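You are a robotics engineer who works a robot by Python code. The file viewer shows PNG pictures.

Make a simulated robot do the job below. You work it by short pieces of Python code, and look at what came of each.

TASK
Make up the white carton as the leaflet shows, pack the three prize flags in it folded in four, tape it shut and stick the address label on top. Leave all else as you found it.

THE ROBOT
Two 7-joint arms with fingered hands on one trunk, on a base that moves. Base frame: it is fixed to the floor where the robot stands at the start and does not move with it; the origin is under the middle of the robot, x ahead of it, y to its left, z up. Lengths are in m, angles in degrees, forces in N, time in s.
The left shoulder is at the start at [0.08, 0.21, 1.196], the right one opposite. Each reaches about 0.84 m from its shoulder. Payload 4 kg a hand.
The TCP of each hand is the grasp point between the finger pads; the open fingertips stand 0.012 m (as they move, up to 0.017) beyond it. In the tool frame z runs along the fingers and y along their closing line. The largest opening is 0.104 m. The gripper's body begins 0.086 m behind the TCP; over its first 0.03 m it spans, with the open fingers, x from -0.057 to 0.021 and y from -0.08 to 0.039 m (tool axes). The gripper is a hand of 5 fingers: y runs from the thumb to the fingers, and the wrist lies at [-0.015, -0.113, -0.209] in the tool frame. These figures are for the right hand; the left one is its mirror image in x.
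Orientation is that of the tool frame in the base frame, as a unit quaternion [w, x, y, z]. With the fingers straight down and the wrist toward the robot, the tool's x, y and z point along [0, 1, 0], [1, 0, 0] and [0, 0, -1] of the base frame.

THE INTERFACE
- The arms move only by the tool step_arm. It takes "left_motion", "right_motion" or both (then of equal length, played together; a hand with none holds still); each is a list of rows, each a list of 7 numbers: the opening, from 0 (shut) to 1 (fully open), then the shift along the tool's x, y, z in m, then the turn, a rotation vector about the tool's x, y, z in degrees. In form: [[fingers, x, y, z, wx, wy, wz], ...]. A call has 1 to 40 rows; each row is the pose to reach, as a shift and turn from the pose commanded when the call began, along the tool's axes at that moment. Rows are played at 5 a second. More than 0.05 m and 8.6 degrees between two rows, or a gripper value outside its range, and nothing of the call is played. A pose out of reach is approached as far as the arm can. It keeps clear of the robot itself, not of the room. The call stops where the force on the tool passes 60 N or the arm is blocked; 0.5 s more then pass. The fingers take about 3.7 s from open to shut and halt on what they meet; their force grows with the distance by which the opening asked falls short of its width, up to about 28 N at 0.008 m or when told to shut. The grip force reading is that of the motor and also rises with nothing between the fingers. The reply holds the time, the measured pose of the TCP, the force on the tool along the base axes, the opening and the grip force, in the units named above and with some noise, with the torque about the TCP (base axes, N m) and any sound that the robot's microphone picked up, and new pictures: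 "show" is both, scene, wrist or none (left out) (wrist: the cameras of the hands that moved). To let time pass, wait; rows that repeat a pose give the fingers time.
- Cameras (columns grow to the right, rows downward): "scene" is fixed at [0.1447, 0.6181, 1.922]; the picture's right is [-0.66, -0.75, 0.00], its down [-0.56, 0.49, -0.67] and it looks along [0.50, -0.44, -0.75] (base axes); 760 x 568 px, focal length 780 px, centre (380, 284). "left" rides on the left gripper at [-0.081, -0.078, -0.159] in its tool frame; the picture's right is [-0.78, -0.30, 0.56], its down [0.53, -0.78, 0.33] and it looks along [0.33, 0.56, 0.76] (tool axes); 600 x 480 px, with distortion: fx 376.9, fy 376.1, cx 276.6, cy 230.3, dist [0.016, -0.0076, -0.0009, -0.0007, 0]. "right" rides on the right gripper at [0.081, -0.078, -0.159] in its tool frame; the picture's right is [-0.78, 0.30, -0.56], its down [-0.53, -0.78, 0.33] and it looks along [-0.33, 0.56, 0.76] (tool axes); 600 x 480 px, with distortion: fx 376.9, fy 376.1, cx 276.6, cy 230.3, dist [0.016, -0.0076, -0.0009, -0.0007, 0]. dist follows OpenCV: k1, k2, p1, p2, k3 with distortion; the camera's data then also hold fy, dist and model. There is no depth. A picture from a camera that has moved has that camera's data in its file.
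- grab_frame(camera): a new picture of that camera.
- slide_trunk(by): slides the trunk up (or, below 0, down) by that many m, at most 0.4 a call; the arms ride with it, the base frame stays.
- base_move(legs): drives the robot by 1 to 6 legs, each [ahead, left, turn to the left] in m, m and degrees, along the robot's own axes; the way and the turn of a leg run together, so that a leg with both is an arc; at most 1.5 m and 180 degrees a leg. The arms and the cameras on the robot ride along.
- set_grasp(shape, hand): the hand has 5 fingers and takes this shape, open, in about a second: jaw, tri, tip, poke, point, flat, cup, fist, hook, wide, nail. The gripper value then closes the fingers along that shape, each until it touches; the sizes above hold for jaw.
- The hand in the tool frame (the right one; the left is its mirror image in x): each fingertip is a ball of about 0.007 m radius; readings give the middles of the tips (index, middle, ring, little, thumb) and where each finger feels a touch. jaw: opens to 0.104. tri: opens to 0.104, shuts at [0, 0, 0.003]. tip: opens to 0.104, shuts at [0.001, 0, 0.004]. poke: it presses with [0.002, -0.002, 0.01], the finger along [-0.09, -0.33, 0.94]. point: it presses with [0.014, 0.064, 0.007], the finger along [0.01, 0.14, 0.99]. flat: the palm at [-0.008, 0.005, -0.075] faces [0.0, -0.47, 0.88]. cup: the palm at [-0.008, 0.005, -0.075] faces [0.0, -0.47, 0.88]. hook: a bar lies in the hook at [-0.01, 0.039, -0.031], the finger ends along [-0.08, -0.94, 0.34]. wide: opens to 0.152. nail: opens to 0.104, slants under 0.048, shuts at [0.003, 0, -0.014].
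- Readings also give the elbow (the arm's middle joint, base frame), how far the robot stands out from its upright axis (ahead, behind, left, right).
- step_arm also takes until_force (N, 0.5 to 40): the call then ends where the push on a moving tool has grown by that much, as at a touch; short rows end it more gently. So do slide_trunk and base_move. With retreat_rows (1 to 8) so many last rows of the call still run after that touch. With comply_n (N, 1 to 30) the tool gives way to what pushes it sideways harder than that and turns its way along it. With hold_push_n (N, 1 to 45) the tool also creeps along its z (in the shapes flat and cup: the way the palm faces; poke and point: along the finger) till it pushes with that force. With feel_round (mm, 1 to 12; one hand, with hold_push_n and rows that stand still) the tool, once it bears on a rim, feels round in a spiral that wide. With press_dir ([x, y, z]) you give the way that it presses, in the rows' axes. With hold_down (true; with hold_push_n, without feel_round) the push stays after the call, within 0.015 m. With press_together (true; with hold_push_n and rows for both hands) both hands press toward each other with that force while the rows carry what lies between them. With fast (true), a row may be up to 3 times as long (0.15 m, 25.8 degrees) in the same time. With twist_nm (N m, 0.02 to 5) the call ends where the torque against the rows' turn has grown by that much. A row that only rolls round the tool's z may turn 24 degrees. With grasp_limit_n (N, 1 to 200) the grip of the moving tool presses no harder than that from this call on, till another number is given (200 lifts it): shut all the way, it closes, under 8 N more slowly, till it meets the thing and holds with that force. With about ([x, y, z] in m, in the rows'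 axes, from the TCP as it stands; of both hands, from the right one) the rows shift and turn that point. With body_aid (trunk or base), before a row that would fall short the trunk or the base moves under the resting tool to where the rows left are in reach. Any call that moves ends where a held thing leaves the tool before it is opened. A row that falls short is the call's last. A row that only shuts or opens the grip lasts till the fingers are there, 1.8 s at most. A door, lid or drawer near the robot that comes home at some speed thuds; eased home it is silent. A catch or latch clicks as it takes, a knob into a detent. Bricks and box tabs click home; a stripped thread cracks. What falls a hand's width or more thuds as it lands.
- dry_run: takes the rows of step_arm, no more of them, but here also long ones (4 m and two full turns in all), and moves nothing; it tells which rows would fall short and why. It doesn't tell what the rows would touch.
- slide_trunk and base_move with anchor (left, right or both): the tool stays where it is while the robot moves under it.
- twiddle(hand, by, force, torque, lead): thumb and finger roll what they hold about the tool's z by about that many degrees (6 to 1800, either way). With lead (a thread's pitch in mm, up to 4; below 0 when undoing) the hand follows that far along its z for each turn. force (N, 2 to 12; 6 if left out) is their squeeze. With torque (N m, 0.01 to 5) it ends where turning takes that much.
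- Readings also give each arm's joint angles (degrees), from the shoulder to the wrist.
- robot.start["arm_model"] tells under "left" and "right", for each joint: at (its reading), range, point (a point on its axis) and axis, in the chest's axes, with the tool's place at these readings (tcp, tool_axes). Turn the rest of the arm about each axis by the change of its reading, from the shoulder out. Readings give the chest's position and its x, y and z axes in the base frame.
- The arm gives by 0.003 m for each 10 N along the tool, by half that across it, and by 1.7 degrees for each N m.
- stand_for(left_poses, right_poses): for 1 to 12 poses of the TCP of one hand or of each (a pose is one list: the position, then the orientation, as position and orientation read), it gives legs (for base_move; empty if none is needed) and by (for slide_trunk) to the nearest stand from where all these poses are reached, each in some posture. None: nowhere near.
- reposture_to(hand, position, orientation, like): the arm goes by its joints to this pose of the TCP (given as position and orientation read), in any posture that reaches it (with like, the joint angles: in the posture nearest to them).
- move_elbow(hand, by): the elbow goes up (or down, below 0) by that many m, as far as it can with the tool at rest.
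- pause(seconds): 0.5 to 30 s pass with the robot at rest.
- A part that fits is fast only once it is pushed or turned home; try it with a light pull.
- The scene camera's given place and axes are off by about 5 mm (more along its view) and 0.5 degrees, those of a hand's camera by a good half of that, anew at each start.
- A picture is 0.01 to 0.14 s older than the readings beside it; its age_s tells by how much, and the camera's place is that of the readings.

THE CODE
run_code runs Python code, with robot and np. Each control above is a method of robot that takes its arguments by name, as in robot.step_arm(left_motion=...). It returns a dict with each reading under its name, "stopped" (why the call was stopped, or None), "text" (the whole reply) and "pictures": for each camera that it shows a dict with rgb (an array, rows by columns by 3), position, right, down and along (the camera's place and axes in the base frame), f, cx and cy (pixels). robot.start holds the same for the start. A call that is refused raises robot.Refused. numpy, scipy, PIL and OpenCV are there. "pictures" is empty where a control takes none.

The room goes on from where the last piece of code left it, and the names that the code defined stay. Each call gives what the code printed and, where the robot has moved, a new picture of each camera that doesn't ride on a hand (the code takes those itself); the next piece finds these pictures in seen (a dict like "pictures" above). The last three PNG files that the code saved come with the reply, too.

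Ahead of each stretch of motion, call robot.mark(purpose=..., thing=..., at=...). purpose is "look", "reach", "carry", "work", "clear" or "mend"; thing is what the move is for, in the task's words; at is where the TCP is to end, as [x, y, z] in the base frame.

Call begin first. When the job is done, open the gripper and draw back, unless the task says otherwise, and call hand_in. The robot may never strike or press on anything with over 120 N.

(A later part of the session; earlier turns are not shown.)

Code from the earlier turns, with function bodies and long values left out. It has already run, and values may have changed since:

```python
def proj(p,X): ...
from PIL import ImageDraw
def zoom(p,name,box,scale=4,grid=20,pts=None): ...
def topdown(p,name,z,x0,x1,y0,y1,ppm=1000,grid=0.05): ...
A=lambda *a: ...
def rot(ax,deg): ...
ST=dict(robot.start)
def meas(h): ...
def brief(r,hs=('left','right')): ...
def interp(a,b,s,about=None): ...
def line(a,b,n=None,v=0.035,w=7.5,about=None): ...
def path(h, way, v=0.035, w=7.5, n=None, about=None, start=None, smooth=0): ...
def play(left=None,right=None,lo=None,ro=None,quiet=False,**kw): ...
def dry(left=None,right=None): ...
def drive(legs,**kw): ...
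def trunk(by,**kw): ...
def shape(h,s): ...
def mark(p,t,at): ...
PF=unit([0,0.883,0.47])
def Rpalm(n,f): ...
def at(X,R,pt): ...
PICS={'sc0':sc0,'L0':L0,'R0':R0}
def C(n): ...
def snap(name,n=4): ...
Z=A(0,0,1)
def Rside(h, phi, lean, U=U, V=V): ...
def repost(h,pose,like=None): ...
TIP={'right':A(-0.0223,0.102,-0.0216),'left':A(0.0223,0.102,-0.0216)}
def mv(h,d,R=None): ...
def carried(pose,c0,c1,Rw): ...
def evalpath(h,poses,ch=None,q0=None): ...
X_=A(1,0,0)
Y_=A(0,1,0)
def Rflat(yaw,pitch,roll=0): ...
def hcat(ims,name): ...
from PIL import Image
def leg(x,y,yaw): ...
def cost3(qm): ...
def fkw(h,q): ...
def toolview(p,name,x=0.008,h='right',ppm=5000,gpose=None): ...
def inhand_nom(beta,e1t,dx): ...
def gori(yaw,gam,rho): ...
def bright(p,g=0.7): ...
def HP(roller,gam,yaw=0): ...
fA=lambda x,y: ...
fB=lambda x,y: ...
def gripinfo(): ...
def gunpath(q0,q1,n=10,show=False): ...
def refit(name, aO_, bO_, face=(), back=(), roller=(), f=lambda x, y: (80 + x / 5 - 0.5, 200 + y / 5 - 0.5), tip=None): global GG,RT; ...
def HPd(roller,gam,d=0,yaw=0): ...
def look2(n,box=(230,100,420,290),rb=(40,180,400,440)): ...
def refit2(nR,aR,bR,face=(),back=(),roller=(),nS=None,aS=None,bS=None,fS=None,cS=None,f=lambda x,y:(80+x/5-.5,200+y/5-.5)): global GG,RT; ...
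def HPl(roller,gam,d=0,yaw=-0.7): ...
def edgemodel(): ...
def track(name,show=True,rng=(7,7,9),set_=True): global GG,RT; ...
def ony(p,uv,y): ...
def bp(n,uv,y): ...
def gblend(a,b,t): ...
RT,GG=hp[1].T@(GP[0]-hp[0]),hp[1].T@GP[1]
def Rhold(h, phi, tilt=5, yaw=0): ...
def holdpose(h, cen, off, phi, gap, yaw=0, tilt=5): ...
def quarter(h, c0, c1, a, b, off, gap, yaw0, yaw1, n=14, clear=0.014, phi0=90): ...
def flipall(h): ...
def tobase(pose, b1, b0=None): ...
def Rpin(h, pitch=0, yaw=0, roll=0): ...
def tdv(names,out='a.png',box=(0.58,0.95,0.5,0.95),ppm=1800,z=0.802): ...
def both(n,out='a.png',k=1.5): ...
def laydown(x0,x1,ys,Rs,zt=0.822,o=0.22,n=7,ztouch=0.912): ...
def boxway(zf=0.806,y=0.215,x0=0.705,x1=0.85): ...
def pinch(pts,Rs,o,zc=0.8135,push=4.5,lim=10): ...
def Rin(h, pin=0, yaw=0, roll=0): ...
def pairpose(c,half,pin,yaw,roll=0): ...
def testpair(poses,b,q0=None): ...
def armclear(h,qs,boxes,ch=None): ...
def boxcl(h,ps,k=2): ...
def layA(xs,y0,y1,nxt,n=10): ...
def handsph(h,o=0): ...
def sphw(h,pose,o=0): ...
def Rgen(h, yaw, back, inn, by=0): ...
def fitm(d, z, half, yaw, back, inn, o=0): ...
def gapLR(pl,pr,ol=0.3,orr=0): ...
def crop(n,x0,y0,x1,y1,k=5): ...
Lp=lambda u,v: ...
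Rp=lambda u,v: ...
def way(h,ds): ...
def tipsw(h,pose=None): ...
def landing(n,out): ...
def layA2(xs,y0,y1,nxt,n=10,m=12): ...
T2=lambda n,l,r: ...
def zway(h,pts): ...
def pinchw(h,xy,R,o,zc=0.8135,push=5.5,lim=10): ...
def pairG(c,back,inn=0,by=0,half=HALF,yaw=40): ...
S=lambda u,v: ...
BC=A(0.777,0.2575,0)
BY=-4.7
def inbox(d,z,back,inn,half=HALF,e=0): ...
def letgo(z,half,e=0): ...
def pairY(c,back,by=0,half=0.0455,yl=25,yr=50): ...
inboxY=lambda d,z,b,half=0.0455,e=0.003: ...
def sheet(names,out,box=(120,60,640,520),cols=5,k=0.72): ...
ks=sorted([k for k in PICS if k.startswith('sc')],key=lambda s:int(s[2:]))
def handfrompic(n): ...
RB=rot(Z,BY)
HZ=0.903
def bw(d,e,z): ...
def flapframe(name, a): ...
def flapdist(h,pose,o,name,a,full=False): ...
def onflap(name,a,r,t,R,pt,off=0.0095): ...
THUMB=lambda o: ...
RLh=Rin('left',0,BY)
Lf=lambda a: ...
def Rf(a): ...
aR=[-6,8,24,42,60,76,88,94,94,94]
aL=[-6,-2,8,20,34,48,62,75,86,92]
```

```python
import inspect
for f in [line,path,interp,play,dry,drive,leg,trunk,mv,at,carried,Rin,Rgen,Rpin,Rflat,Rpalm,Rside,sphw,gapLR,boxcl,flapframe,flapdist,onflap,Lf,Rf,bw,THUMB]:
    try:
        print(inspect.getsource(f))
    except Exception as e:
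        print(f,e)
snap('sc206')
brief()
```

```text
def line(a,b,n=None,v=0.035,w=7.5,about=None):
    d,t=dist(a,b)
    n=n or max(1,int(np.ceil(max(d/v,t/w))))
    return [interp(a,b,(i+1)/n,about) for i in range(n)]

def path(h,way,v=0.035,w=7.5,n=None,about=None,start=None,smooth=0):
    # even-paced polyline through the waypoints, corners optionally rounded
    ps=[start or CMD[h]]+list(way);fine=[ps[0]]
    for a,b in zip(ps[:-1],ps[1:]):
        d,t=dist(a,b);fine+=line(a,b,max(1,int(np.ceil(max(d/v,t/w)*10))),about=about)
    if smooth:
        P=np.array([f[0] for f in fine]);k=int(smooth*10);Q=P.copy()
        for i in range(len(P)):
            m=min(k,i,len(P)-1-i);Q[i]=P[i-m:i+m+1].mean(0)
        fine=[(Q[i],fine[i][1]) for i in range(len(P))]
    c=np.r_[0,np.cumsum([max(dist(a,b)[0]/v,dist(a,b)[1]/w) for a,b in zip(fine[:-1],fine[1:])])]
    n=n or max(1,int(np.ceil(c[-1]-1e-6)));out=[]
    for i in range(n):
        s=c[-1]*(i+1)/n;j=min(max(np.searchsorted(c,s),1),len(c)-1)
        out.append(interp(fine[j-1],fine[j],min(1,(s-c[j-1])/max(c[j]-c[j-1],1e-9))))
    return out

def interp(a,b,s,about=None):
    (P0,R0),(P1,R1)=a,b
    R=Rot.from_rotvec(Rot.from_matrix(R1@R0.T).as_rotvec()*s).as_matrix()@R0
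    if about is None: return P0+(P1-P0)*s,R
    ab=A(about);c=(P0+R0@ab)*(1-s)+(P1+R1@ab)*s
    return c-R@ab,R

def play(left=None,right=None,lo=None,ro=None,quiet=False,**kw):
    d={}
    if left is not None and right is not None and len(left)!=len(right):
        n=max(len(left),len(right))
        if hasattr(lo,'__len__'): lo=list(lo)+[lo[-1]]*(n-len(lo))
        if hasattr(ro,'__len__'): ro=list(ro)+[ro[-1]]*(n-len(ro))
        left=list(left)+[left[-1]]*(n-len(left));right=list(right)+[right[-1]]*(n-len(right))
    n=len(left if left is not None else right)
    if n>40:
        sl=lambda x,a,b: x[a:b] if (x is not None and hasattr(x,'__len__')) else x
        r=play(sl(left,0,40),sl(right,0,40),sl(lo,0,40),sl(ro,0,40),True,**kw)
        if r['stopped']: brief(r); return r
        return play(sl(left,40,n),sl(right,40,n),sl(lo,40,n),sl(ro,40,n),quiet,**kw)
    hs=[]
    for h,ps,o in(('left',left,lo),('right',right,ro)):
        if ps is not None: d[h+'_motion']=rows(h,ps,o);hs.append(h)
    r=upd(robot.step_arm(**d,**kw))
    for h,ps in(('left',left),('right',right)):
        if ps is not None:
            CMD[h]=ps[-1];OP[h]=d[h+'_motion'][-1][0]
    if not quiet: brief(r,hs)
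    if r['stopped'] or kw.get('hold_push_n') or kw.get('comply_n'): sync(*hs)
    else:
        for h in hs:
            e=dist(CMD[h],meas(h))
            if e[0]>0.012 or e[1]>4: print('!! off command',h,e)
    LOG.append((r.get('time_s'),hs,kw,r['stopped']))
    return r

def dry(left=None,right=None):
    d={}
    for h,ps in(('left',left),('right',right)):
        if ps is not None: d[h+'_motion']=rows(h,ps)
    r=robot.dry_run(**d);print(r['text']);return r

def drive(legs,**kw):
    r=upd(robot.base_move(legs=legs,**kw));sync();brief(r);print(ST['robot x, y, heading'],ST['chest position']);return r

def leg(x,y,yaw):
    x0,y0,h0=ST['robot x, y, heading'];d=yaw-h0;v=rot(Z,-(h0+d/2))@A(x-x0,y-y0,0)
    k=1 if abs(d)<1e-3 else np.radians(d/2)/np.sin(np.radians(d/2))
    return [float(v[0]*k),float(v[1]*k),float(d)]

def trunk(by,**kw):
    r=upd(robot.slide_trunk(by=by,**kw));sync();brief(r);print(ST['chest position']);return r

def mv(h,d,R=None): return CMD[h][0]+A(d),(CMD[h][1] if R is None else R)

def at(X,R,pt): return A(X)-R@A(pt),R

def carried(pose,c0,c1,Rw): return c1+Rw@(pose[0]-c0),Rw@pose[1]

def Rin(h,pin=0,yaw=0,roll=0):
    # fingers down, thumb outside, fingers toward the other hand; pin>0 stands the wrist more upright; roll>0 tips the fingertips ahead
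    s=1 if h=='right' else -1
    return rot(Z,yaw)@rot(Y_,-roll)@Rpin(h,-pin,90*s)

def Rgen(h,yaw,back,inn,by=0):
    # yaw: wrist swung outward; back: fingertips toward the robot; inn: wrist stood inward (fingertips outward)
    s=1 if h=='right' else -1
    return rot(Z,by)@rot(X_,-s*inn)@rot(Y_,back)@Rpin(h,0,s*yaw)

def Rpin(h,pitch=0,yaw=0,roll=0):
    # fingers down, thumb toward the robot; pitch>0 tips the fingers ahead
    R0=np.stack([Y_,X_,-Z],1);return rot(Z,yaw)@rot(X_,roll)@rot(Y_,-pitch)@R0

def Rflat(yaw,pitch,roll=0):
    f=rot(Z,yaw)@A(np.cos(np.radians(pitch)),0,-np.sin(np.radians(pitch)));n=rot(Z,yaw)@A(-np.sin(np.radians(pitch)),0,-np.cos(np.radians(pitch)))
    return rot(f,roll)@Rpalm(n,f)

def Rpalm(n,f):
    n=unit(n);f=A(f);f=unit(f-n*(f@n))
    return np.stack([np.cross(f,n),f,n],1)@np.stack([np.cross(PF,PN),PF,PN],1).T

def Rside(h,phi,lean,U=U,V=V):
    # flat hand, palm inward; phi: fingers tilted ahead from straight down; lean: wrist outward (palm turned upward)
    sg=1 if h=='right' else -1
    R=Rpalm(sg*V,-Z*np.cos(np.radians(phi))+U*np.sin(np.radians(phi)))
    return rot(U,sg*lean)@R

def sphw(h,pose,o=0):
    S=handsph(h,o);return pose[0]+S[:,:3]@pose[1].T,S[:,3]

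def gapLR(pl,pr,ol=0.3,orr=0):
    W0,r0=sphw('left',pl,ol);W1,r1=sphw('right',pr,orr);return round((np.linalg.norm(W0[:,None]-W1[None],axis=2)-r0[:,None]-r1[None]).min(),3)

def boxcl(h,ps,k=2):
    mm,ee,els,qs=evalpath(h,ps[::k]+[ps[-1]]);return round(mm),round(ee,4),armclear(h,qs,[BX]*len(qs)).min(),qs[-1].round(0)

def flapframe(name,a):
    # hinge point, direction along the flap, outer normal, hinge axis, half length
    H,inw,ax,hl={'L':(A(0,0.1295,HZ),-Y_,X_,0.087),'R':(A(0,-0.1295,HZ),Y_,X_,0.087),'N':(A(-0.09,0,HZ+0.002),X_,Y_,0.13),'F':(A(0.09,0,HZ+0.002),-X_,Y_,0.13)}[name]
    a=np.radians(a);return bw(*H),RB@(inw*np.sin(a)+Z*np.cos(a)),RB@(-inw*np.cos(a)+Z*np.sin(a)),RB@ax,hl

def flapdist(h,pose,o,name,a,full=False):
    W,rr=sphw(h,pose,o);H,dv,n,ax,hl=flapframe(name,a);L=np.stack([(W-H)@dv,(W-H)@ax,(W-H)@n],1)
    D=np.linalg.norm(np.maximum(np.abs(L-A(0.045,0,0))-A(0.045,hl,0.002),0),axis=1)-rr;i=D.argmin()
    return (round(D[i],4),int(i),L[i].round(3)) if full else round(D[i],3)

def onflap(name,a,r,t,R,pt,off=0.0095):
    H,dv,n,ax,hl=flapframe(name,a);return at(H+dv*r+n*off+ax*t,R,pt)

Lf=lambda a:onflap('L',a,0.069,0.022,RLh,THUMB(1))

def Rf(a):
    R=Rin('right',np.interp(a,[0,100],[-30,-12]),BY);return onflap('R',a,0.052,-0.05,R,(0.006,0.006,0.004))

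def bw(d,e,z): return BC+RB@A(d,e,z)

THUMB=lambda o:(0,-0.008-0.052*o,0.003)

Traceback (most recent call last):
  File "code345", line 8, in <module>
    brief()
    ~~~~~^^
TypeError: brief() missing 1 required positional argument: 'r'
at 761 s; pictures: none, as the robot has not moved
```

```python
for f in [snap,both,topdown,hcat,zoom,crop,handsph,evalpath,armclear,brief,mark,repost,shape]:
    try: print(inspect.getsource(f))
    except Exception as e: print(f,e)
from PIL import Image
Image.fromarray(C['sc206']['rgb']).save('/tmp/a.png')
snap('L206');snap('R206')
Image.fromarray(np.hstack([C['L206']['rgb'],C['R206']['rgb']])).save('/tmp/b.png')
```

```text
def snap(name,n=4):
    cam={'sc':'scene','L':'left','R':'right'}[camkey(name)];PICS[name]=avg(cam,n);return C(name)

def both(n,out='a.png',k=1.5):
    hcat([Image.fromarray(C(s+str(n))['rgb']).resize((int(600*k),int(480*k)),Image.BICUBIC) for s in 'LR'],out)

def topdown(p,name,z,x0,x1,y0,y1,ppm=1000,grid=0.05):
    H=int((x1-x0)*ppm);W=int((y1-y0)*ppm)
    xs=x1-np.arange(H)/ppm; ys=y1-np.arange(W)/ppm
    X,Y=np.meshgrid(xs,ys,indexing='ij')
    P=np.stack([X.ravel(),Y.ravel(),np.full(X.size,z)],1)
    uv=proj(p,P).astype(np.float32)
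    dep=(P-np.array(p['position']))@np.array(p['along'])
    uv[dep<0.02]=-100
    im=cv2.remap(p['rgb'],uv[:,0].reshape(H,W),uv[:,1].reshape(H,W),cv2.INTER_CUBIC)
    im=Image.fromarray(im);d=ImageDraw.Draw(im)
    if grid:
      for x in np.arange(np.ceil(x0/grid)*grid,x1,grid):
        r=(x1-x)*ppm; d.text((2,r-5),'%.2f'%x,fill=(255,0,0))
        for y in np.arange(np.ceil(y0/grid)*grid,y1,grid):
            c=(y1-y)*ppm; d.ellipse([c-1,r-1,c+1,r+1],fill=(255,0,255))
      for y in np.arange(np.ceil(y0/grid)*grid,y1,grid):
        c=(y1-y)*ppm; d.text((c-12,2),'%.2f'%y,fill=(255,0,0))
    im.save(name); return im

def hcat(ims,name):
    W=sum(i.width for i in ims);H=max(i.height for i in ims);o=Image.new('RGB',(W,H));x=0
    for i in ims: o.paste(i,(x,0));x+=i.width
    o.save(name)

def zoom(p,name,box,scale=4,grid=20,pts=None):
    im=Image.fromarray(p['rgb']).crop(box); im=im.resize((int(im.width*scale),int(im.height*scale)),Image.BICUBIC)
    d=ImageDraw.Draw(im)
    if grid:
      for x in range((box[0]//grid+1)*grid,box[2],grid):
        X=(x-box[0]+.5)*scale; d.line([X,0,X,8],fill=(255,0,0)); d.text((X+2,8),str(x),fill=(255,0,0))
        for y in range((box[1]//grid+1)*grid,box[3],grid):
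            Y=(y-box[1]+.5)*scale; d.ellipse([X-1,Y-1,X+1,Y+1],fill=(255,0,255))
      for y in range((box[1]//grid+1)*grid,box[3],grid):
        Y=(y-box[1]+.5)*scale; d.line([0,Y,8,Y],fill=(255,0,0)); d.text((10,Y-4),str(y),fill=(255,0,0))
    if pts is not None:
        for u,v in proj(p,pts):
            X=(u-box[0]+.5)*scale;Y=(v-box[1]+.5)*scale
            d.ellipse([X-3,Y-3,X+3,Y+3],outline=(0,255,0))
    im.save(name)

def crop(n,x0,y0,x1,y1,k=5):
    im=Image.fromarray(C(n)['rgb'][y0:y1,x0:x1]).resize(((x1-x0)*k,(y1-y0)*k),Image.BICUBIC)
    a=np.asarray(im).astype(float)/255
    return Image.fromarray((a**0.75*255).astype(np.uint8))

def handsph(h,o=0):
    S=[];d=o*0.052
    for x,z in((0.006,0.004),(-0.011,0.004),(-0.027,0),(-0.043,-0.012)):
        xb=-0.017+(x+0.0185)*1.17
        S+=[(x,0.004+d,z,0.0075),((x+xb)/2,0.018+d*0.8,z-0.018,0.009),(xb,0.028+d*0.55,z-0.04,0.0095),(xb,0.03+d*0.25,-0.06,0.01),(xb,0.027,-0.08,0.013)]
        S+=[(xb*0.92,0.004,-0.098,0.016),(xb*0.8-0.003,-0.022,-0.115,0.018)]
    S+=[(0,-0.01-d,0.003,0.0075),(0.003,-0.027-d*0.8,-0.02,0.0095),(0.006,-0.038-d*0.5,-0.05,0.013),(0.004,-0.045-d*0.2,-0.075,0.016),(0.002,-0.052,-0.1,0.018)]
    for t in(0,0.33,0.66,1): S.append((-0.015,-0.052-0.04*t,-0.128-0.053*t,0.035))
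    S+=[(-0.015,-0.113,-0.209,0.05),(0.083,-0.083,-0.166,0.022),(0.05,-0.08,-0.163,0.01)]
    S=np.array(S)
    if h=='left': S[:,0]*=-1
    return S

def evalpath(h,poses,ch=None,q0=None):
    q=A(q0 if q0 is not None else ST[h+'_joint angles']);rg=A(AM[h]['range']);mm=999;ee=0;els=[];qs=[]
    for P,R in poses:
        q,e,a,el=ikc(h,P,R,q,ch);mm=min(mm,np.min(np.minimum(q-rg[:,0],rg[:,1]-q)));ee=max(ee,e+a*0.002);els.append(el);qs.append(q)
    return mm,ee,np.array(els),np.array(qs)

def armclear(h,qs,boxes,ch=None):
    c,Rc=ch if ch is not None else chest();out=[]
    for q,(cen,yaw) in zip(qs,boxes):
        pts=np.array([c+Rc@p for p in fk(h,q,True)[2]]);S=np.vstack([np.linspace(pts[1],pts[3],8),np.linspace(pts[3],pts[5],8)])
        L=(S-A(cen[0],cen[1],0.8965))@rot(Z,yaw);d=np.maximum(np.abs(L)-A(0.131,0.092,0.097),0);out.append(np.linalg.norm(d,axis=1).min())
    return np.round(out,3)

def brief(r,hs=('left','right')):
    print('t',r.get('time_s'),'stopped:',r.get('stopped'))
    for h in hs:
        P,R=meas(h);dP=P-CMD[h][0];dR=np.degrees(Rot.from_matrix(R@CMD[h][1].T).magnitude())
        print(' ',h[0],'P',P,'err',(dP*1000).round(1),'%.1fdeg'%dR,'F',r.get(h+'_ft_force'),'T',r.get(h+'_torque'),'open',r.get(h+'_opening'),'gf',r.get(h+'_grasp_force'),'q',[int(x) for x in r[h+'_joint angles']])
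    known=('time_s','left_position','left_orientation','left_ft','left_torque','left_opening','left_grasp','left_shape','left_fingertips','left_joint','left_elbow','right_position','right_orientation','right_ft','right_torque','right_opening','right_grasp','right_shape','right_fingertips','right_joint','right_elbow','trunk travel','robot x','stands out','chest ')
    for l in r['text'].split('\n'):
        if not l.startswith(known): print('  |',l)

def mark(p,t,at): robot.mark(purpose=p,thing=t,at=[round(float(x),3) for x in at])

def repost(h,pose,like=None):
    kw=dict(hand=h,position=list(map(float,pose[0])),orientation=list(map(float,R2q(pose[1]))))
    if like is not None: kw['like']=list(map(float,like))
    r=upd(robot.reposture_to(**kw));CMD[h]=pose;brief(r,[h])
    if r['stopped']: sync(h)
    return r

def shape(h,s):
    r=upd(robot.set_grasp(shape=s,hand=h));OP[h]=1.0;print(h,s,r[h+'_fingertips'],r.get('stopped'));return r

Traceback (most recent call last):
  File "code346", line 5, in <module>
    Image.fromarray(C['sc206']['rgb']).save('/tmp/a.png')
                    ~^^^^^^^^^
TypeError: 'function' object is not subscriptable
at 761 s; pictures: none, as the robot has not moved
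```

```python
Image.fromarray(C('sc206')['rgb']).resize((1520,1136),Image.BICUBIC).save('a.png')
snap('L206');snap('R206')
both(206,'b.png',1.3)
print(ST['left_joint angles'],ST['right_joint angles'],ST['chest position'])
```

```text
[38.2, 73.0, -65.7, 106.0, 66.6, -93.1, 35.0] [12.7, 58.1, -42.8, 94.9, 57.1, -101.6, 8.1] [0.3098, 0.2495, 1.2505]
at 761 s; pictures: a.png, b.png
```

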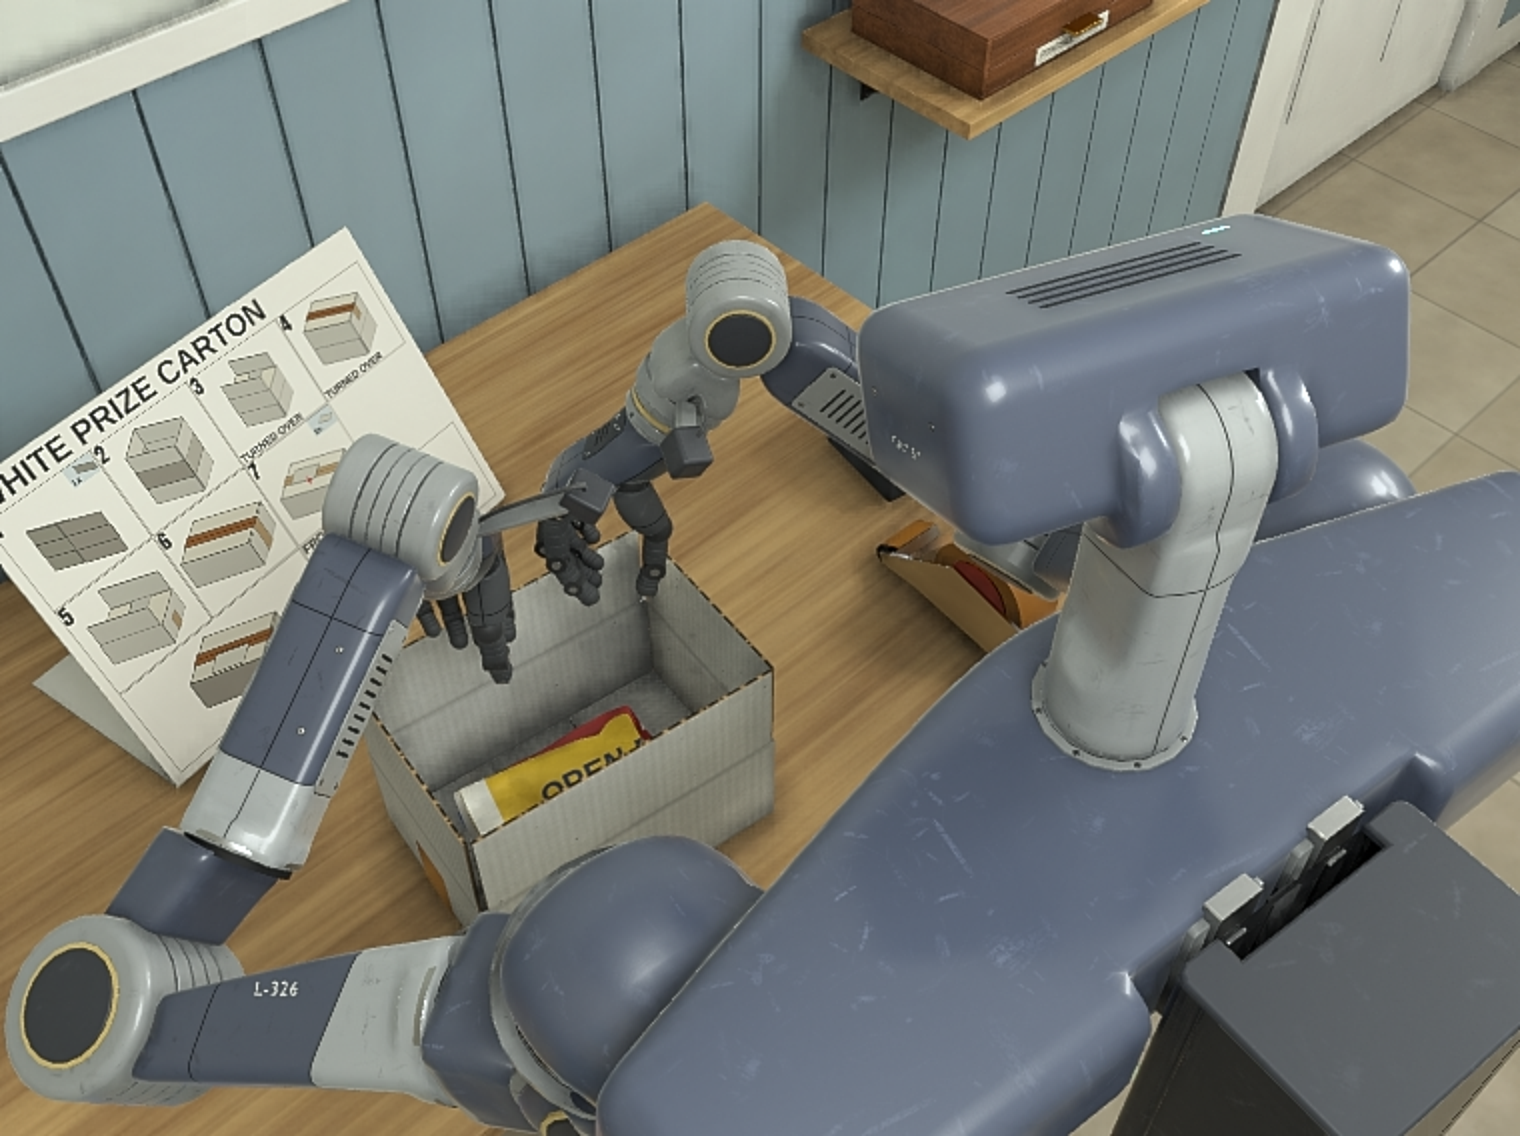

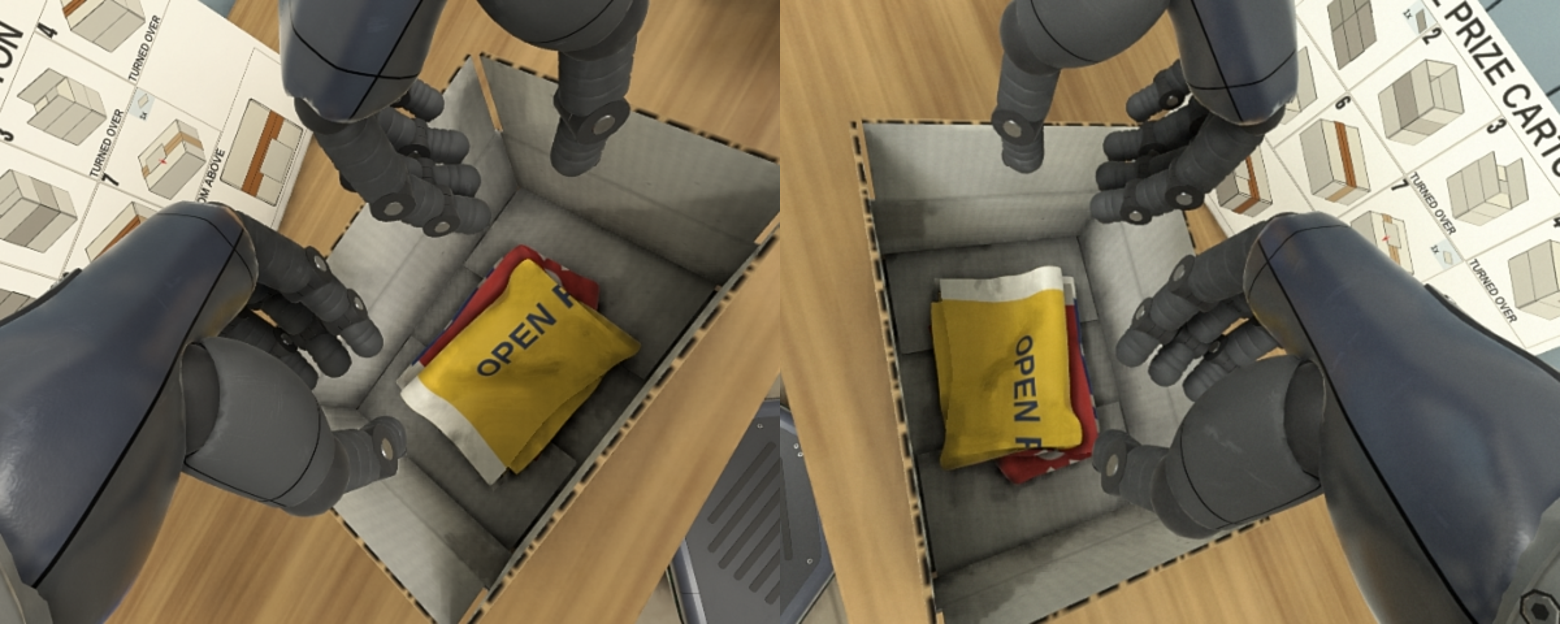

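```python
print(BC,BY,HZ)
def Rf2(a,r0=0.052,r1=0.045,d=-0.056,t0=-30,t1=-12):
    R=Rin('right',np.interp(a,[0,100],[t0,t1]),BY);return onflap('R',a,np.interp(a,[30,90],[r0,r1]),d,R,(0.006,0.006,0.004))
def Lf2(a,d=0.028): return onflap('L',a,0.069,d,RLh,THUMB(1))
aR=[-6,8,24,42,60,76,88,94,94,94];aL=[-6,-2,8,20,34,48,62,75,86,92]
for kw,dl in ((dict(),0.022),(dict(),0.028),(dict(r1=0.04,t1=-18),0.028),(dict(r1=0.04,t1=-22,d=-0.05),0.03)):
    print(kw,dl)
    for a,b in zip(aL,aR):
        pl=Lf2(a,dl);pr=Rf2(b,**kw)
        print(a,b,'gap',gapLR(pl,pr,1,0),'L:',[flapdist('left',pl,1,n,x) for n,x in(('L',a),('R',b),('N',0),('F',0))],'R:',[flapdist('right',pr,0,n,x) for n,x in(('L',a),('R',b),('N',0),('F',0))])
print(Lf2(92)[0],Rf2(94)[0])
W,rr=sphw('left',Lf2(92),1);print(((W-BC)@RB)[[0,7,14,21,28]])
```

```text
[0.777  0.2575 0.    ] -4.7 0.903
{} 0.022
-6 -6 gap 0.158 L: [np.float64(0.002), np.float64(0.153), np.float64(0.09), np.float64(0.014)] R: [np.float64(0.268), np.float64(-0.005), np.float64(0.021), np.float64(0.087)]
-2 8 gap 0.14 L: [np.float64(0.002), np.float64(0.128), np.float64(0.09), np.float64(0.015)] R: [np.float64(0.251), np.float64(-0.0), np.float64(0.018), np.float64(0.085)]
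8 24 gap 0.113 L: [np.float64(0.002), np.float64(0.092), np.float64(0.09), np.float64(0.015)] R: [np.float64(0.22), np.float64(0.001), np.float64(0.017), np.float64(0.085)]
20 42 gap 0.083 L: [np.float64(0.002), np.float64(0.057), np.float64(0.09), np.float64(0.014)] R: [np.float64(0.185), np.float64(0.001), np.float64(0.017), np.float64(0.084)]
34 60 gap 0.054 L: [np.float64(0.002), np.float64(0.031), np.float64(0.089), np.float64(0.013)] R: [np.float64(0.153), np.float64(0.0), np.float64(0.017), np.float64(0.083)]
48 76 gap 0.032 L: [np.float64(0.001), np.float64(0.023), np.float64(0.089), np.float64(0.013)] R: [np.float64(0.129), np.float64(-0.0), np.float64(0.016), np.float64(0.081)]
62 88 gap 0.017 L: [np.float64(0.001), np.float64(0.027), np.float64(0.089), np.float64(0.011)] R: [np.float64(0.114), np.float64(-0.002), np.float64(0.014), np.float64(0.08)]
75 94 gap 0.009 L: [np.float64(0.001), np.float64(0.022), np.float64(0.085), np.float64(0.01)] R: [np.float64(0.108), np.float64(-0.004), np.float64(0.013), np.float64(0.079)]
86 94 gap 0.009 L: [np.float64(0.0), np.float64(0.009), np.float64(0.073), np.float64(0.008)] R: [np.float64(0.109), np.float64(-0.004), np.float64(0.013), np.float64(0.079)]
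92 94 gap 0.01 L: [np.float64(-0.0), np.float64(0.002), np.float64(0.066), np.float64(0.007)] R: [np.float64(0.11), np.float64(-0.004), np.float64(0.013), np.float64(0.079)]
{} 0.028
-6 -6 gap 0.159 L: [np.float64(0.002), np.float64(0.153), np.float64(0.096), np.float64(0.009)] R: [np.float64(0.268), np.float64(-0.005), np.float64(0.021), np.float64(0.087)]
-2 8 gap 0.141 L: [np.float64(0.002), np.float64(0.128), np.float64(0.096), np.float64(0.009)] R: [np.float64(0.251), np.float64(-0.0), np.float64(0.018), np.float64(0.085)]
8 24 gap 0.115 L: [np.float64(0.002), np.float64(0.092), np.float64(0.096), np.float64(0.009)] R: [np.float64(0.22), np.float64(0.001), np.float64(0.017), np.float64(0.085)]
20 42 gap 0.085 L: [np.float64(0.002), np.float64(0.057), np.float64(0.096), np.float64(0.009)] R: [np.float64(0.185), np.float64(0.001), np.float64(0.017), np.float64(0.084)]
34 60 gap 0.056 L: [np.float64(0.002), np.float64(0.031), np.float64(0.095), np.float64(0.007)] R: [np.float64(0.153), np.float64(0.0), np.float64(0.017), np.float64(0.083)]
48 76 gap 0.034 L: [np.float64(0.001), np.float64(0.023), np.float64(0.095), np.float64(0.007)] R: [np.float64(0.129), np.float64(-0.0), np.float64(0.016), np.float64(0.081)]
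62 88 gap 0.02 L: [np.float64(0.001), np.float64(0.027), np.float64(0.095), np.float64(0.005)] R: [np.float64(0.114), np.float64(-0.002), np.float64(0.014), np.float64(0.08)]
75 94 gap 0.013 L: [np.float64(0.001), np.float64(0.022), np.float64(0.087), np.float64(0.004)] R: [np.float64(0.108), np.float64(-0.004), np.float64(0.013), np.float64(0.079)]
86 94 gap 0.012 L: [np.float64(0.0), np.float64(0.009), np.float64(0.075), np.float64(0.002)] R: [np.float64(0.109), np.float64(-0.004), np.float64(0.013), np.float64(0.079)]
92 94 gap 0.014 L: [np.float64(-0.0), np.float64(0.002), np.float64(0.068), np.float64(0.001)] R: [np.float64(0.11), np.float64(-0.004), np.float64(0.013), np.float64(0.079)]
{'r1': 0.04, 't1': -18} 0.028
-6 -6 gap 0.159 L: [np.float64(0.002), np.float64(0.153), np.float64(0.096), np.float64(0.009)] R: [np.float64(0.268), np.float64(-0.005), np.float64(0.021), np.float64(0.087)]
-2 8 gap 0.142 L: [np.float64(0.002), np.float64(0.128), np.float64(0.096), np.float64(0.009)] R: [np.float64(0.251), np.float64(-0.0), np.float64(0.018), np.float64(0.085)]
8 24 gap 0.115 L: [np.float64(0.002), np.float64(0.092), np.float64(0.096), np.float64(0.009)] R: [np.float64(0.221), np.float64(0.001), np.float64(0.017), np.float64(0.085)]
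20 42 gap 0.087 L: [np.float64(0.002), np.float64(0.057), np.float64(0.096), np.float64(0.009)] R: [np.float64(0.188), np.float64(0.001), np.float64(0.017), np.float64(0.084)]
34 60 gap 0.061 L: [np.float64(0.002), np.float64(0.031), np.float64(0.095), np.float64(0.007)] R: [np.float64(0.158), np.float64(0.0), np.float64(0.017), np.float64(0.083)]
48 76 gap 0.042 L: [np.float64(0.001), np.float64(0.023), np.float64(0.095), np.float64(0.007)] R: [np.float64(0.136), np.float64(-0.001), np.float64(0.016), np.float64(0.08)]
62 88 gap 0.03 L: [np.float64(0.001), np.float64(0.027), np.float64(0.095), np.float64(0.005)] R: [np.float64(0.123), np.float64(-0.004), np.float64(0.014), np.float64(0.079)]
75 94 gap 0.021 L: [np.float64(0.001), np.float64(0.022), np.float64(0.087), np.float64(0.004)] R: [np.float64(0.117), np.float64(-0.005), np.float64(0.013), np.float64(0.079)]
86 94 gap 0.02 L: [np.float64(0.0), np.float64(0.009), np.float64(0.075), np.float64(0.002)] R: [np.float64(0.116), np.float64(-0.005), np.float64(0.013), np.float64(0.079)]
92 94 gap 0.021 L: [np.float64(-0.0), np.float64(0.002), np.float64(0.068), np.float64(0.001)] R: [np.float64(0.117), np.float64(-0.005), np.float64(0.013), np.float64(0.079)]
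{'r1': 0.04, 't1': -22, 'd': -0.05} 0.03
-6 -6 gap 0.158 L: [np.float64(0.002), np.float64(0.153), np.float64(0.098), np.float64(0.007)] R: [np.float64(0.268), np.float64(-0.005), np.float64(0.027), np.float64(0.081)]
-2 8 gap 0.141 L: [np.float64(0.002), np.float64(0.128), np.float64(0.098), np.float64(0.007)] R: [np.float64(0.251), np.float64(-0.0), np.float64(0.024), np.float64(0.079)]
8 24 gap 0.115 L: [np.float64(0.002), np.float64(0.092), np.float64(0.098), np.float64(0.007)] R: [np.float64(0.221), np.float64(0.001), np.float64(0.023), np.float64(0.079)]
20 42 gap 0.087 L: [np.float64(0.002), np.float64(0.057), np.float64(0.098), np.float64(0.007)] R: [np.float64(0.189), np.float64(0.001), np.float64(0.023), np.float64(0.078)]
34 60 gap 0.062 L: [np.float64(0.002), np.float64(0.031), np.float64(0.097), np.float64(0.005)] R: [np.float64(0.16), np.float64(0.0), np.float64(0.023), np.float64(0.077)]
48 76 gap 0.043 L: [np.float64(0.001), np.float64(0.023), np.float64(0.097), np.float64(0.005)] R: [np.float64(0.138), np.float64(-0.002), np.float64(0.022), np.float64(0.074)]
62 88 gap 0.032 L: [np.float64(0.001), np.float64(0.027), np.float64(0.097), np.float64(0.003)] R: [np.float64(0.125), np.float64(-0.005), np.float64(0.019), np.float64(0.073)]
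75 94 gap 0.023 L: [np.float64(0.001), np.float64(0.022), np.float64(0.088), np.float64(0.002)] R: [np.float64(0.118), np.float64(-0.006), np.float64(0.018), np.float64(0.073)]
86 94 gap 0.022 L: [np.float64(0.0), np.float64(0.009), np.float64(0.076), np.float64(0.0)] R: [np.float64(0.117), np.float64(-0.006), np.float64(0.018), np.float64(0.073)]
92 94 gap 0.021 L: [np.float64(-0.0), np.float64(0.002), np.float64(0.069), np.float64(-0.001)] R: [np.float64(0.119), np.float64(-0.006), np.float64(0.018), np.float64(0.073)]
[0.8049 0.2554 0.9131] [0.7197 0.1712 0.9119]
[[ 0.022  -0.0558  0.9091]
 [ 0.039  -0.0558  0.9091]
 [ 0.055  -0.0558  0.9131]
 [ 0.071  -0.0558  0.9251]
 [ 0.028   0.0622  0.9101]]
at 761 s; pictures: none, as the robot has not moved
```

```python
Rf3=lambda a:Rf2(a,r1=0.044,t1=-13,d=-0.056)
Lf3=lambda a:Lf2(a,0.021)
aR=[8,24,42,60,76,86,90,90,90];aL=[-2,8,20,34,48,62,75,86,92]
l0=Lf3(-7);r0=Rf3(-12)
lu=(l0[0]+A(0,0,0.052),l0[1]);ru=(r0[0]+A(0,-0.008,0.075),r0[1])
appL=path('left',[lu,l0],smooth=0.6,n=12);appR=path('right',[ru,r0],smooth=0.6,n=12)
oL=list(np.round(np.clip(np.linspace(0.32,1.12,12),0,1),2));oR=list(np.round(np.clip(np.linspace(0.18,-0.4,12),0,1),2))
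for pl,pr,a,b in zip(appL,appR,oL,oR):
    print(pl[0],pr[0],gapLR(pl,pr,a,b),[float(flapdist('left',pl,a,n,0)) for n in 'LRNF'],[float(flapdist('right',pr,b,n,0)) for n in 'LRNF'])
foldL=[Lf3(a) for a in aL];foldR=[Rf3(a) for a in aR]
print([float(gapLR(a,b,1,0)) for a,b in zip(foldL,foldR)])
print(evalpath('left',appL+foldL)[0:2],evalpath('right',appR+foldR)[0:2],evalpath('left',appL+foldL)[3][-1],evalpath('right',appR+foldR)[3][-1])
dry(appL+foldL,appR+foldR)
print([float(flapdist('left',foldL[-1],1,'N',a)) for a in range(0,100,10)])
```

```text
[0.7745 0.3133 1.0657] [0.758  0.2001 1.0654] 0.039 [0.082, 0.17, 0.085, 0.084] [0.174, 0.081, 0.085, 0.087]
[0.7778 0.3164 1.0614] [0.7528 0.1878 1.0609] 0.056 [0.079, 0.167, 0.083, 0.075] [0.186, 0.07, 0.08, 0.087]
[0.781  0.3196 1.0571] [0.7475 0.1755 1.0563] 0.073 [0.07, 0.165, 0.081, 0.068] [0.199, 0.06, 0.074, 0.088]
[0.7843 0.3227 1.0528] [0.7423 0.1632 1.0517] 0.091 [0.062, 0.162, 0.08, 0.062] [0.212, 0.051, 0.069, 0.089]
[0.7875 0.3259 1.0485] [0.7371 0.1508 1.0472] 0.106 [0.053, 0.16, 0.081, 0.056] [0.224, 0.042, 0.064, 0.089]
[0.7908 0.329  1.0442] [0.7318 0.1385 1.0426] 0.121 [0.046, 0.158, 0.082, 0.051] [0.237, 0.036, 0.058, 0.09]
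[0.794  0.3321 1.0399] [0.7266 0.1262 1.038 ] 0.137 [0.039, 0.155, 0.085, 0.048] [0.249, 0.033, 0.052, 0.092]
[0.7973 0.3353 1.0356] [0.7213 0.1138 1.0335] 0.152 [0.034, 0.154, 0.089, 0.045] [0.262, 0.032, 0.047, 0.096]
[0.8005 0.3384 1.0314] [0.7165 0.1027 1.0273] 0.165 [0.03, 0.153, 0.095, 0.043] [0.274, 0.032, 0.044, 0.1]
[0.8036 0.3414 1.026 ] [0.7143 0.0997 1.0054] 0.169 [0.026, 0.152, 0.1, 0.041] [0.274, 0.02, 0.036, 0.096]
[0.8051 0.3428 1.0029] [0.7143 0.1025 0.9789] 0.167 [0.012, 0.148, 0.094, 0.024] [0.27, 0.012, 0.027, 0.091]
[0.8051 0.3428 0.9733] [0.7143 0.1053 0.9524] 0.164 [0.01, 0.146, 0.089, 0.015] [0.267, 0.008, 0.024, 0.088]
[0.14, 0.113, 0.083, 0.055, 0.033, 0.019, 0.012, 0.012, 0.012]
(np.float64(24.7075228040367), np.float64(1.857364669881762e-06)) (np.float64(18.10357655277599), np.float64(2.462792215583494e-06)) [ 31.0034  54.7884 -71.0644  76.846   80.8165 -74.9668 -54.8167] [ 45.9503  33.1772 -65.3642  91.901   77.54   -81.3116 -63.3303]
every row is in reach
left fingertips at the last pose, as now bent (base frame): [[0.79, 0.236, 0.91], [0.807, 0.234, 0.91], [0.823, 0.233, 0.913], [0.839, 0.229, 0.926], [0.799, 0.275, 0.911]]
right fingertips at the last pose, as now bent (base frame): [[0.715, 0.188, 0.916], [0.732, 0.188, 0.916], [0.749, 0.185, 0.92], [0.764, 0.183, 0.932], [0.718, 0.149, 0.907]]
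[0.066, 0.064, 0.054, 0.041, 0.03, 0.021, 0.011, 0.009, 0.006, 0.008]
at 761 s; pictures: scene
```

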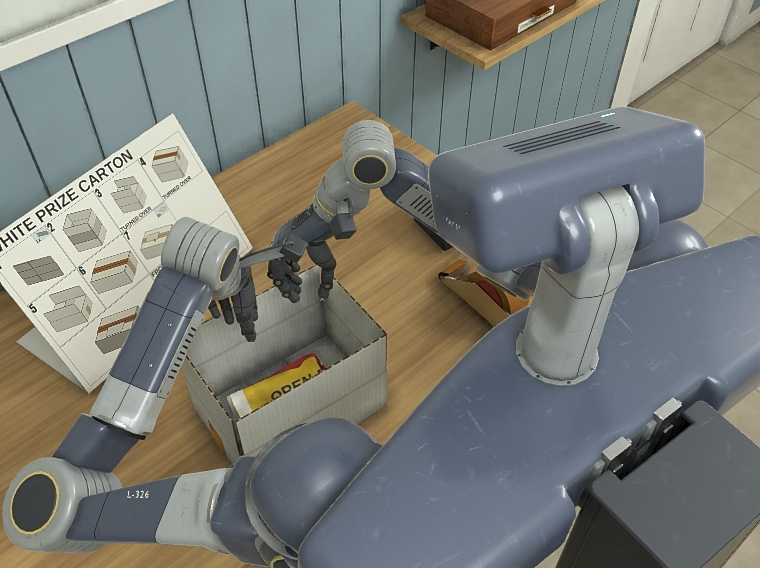

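```python
def boxpts(z=0.993): return np.array([bw(d,e,z) for d in(-0.0915,0.0915) for e in(-0.131,0.131)])
def over(n,pts,k=1.5,box=None):
    p=C(n);im=Image.fromarray(p['rgb']);x0=y0=0
    if box: im=im.crop(box);x0,y0=box[:2]
    im=im.resize((int(im.width*k),int(im.height*k)),Image.BICUBIC);d=ImageDraw.Draw(im)
    for u,v in proj(p,np.array(pts)):
        X=(u-x0+.5)*k;Y=(v-y0+.5)*k;d.ellipse([X-3,Y-3,X+3,Y+3],outline=(0,255,0))
    return im
pts=np.vstack([boxpts(),boxpts(0.903)])
hcat([over('L206',pts),over('R206',pts)],'a.png')
over('sc206',np.vstack([pts,boxpts(0.8)]),4,(160,240,420,480)).save('b.png')
```

```text
at 761 s; pictures: a.png, b.png
```

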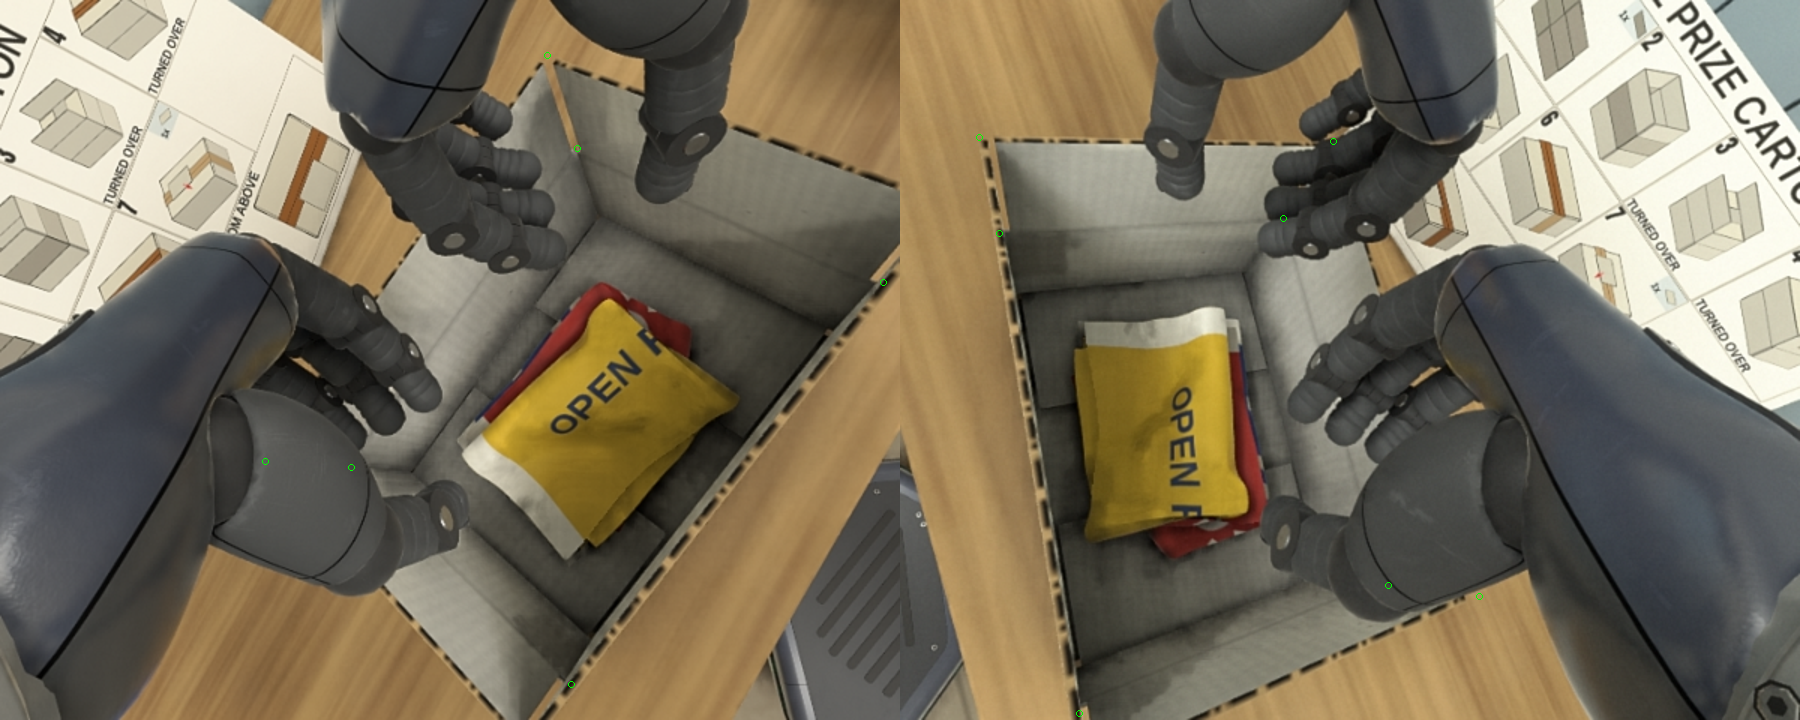

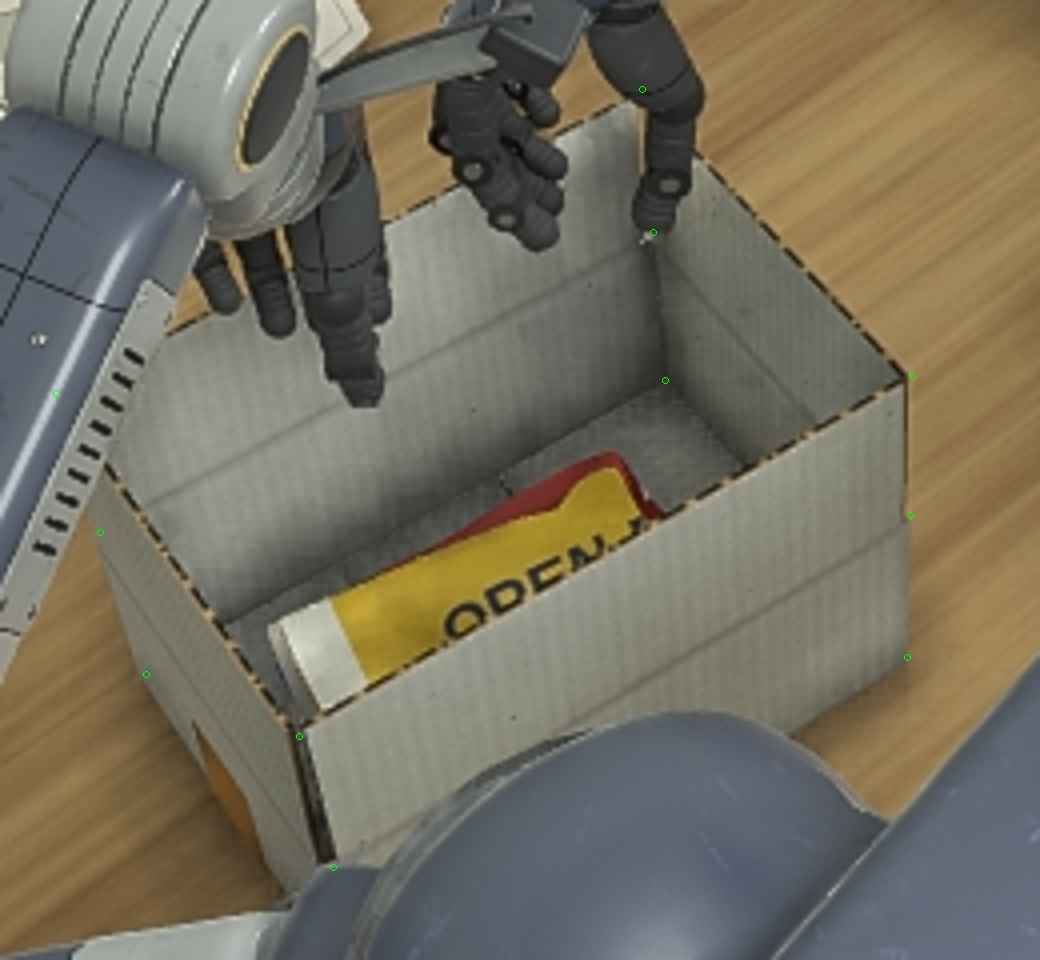

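```python
appL=path('left',[lu,l0],smooth=0.6,n=15);appR=path('right',[ru,r0],smooth=0.6,n=15)
mark('reach','short flaps of the white carton',l0[0])
r=play(appL,appR,1.0,0.0,grasp_limit_n=22)
if not r['stopped']:
    print(ST['left_fingertips'])
    mark('work','short flaps of the white carton',foldL[-1][0])
    r=play(foldL,foldR,1.0,0.0)
snap('L207');snap('R207');both(207)
```

```text
t 764.8 stopped: None
  l P [0.8049 0.3415 0.9738] err [-0.2 -1.3  0.5] 0.2deg F [-0.1, -1.5, 1.8] T [0.47, 0.01, 0.25] open 0.0957 gf 0.0 q [42, 60, -66, 81, 87, -86, -58]
  r P [0.7141 0.1041 0.9519] err [-0.2 -1.2 -0.5] 0.1deg F [0.3, -2.2, 3.5] T [-0.49, -0.06, 0.32] open 0.0 gf 3.1 q [42, 23, -34, 87, 83, -102, -76]
  | left_touch: [-, -, -, -, [-0.0012, -0.0478, -0.0167]]
  | left joints allow a turn about the tool's z of: [120.0, -130.0]
  | right joints allow a turn about the tool's z of: [150.0, -120.0]
  | stops so far: 1, the hardest at 62 N
[[-0.0063, 0.0583, 0.0034], [0.011, 0.0592, 0.0035], [0.0272, 0.06, 0.0008], [0.0434, 0.0561, -0.019], [0.0004, -0.0608, 0.0009]]
t 767.1 stopped: None
  l P [0.7981 0.2544 0.9163] err [ 0.2 -1.6  3.2] 0.3deg F [1.0, 0.4, 7.2] T [0.36, 0.06, 0.02] open 0.0969 gf 0.1 q [31, 54, -70, 77, 80, -75, -54]
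  r P [0.7191 0.1688 0.9151] err [-0.5 -0.8  0.3] 0.1deg F [-0.2, -1.6, 0.7] T [0.06, 0.03, -0.07] open 0.0 gf 21.3 q [33, 24, -43, 92, 67, -91, -66]
  | left_touch: [-, [0.0094, 0.0605, 0.0122], -, -, [-0.0021, -0.0562, 0.0089]]
  | left joints allow a turn about the tool's z of: [120.0, -140.0]
  | right joints allow a turn about the tool's z of: [140.0, -140.0]
  | stops so far: 1, the hardest at 62 N
at 767 s; pictures: scene, a.png
```

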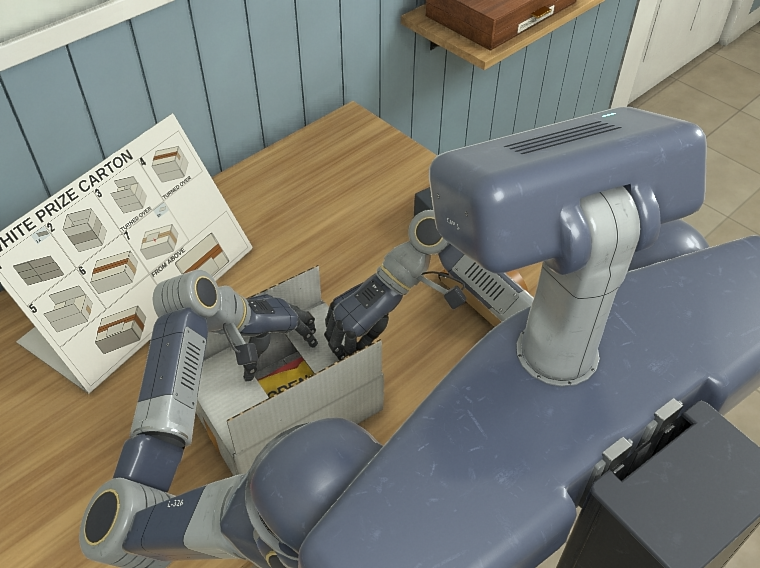

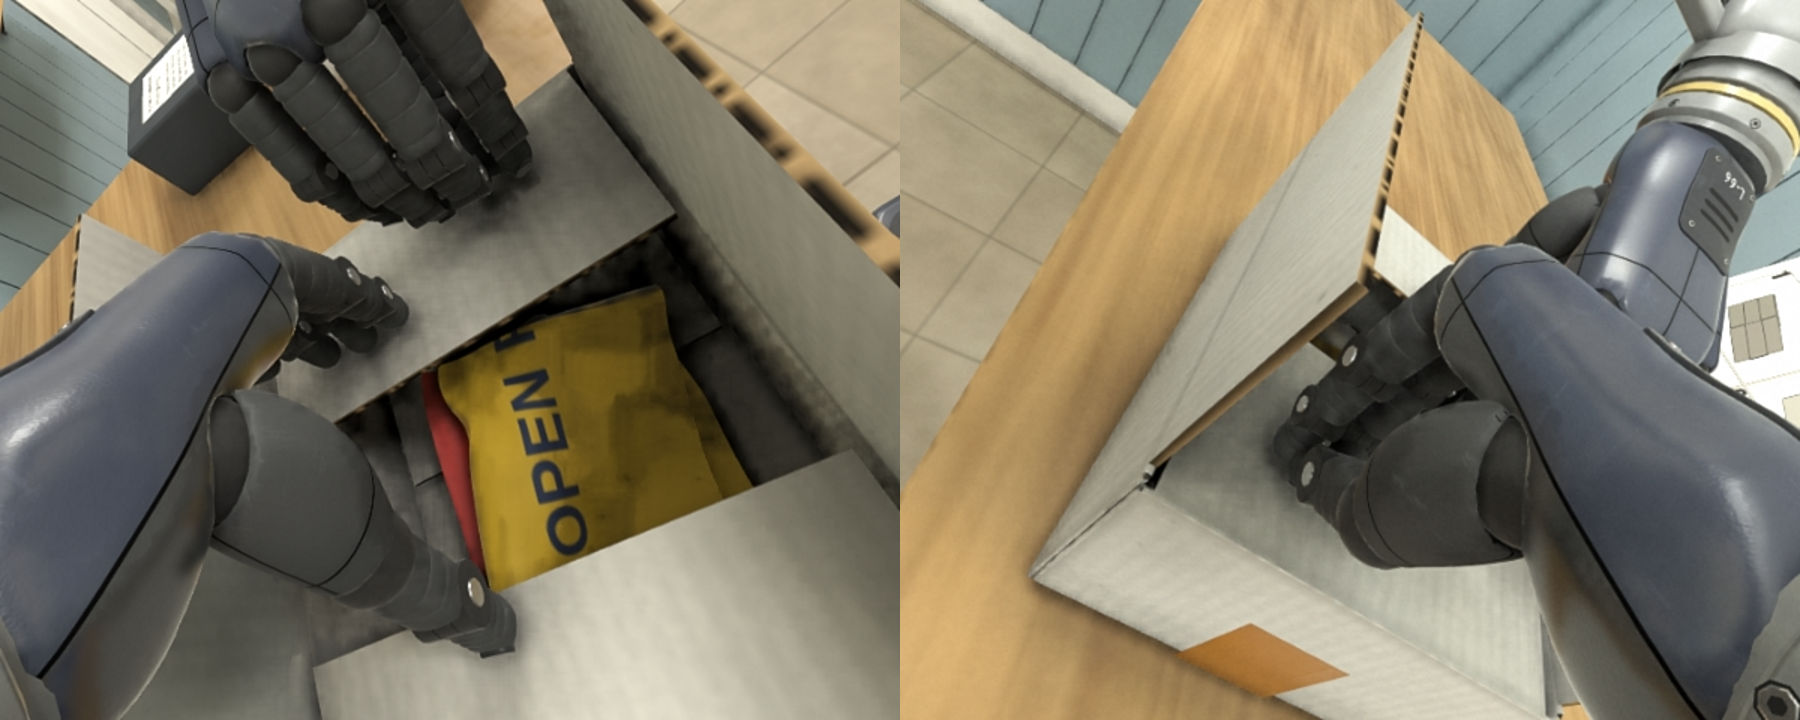

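```python
snap('sc207')
pts=np.vstack([boxpts(),boxpts(0.903),boxpts(0.8)])
over('sc207',pts,4,(160,240,420,480)).save('b.png')
hcat([over('L207',pts),over('R207',pts)],'a.png')
```

```text
at 770 s; pictures: b.png, a.png
```

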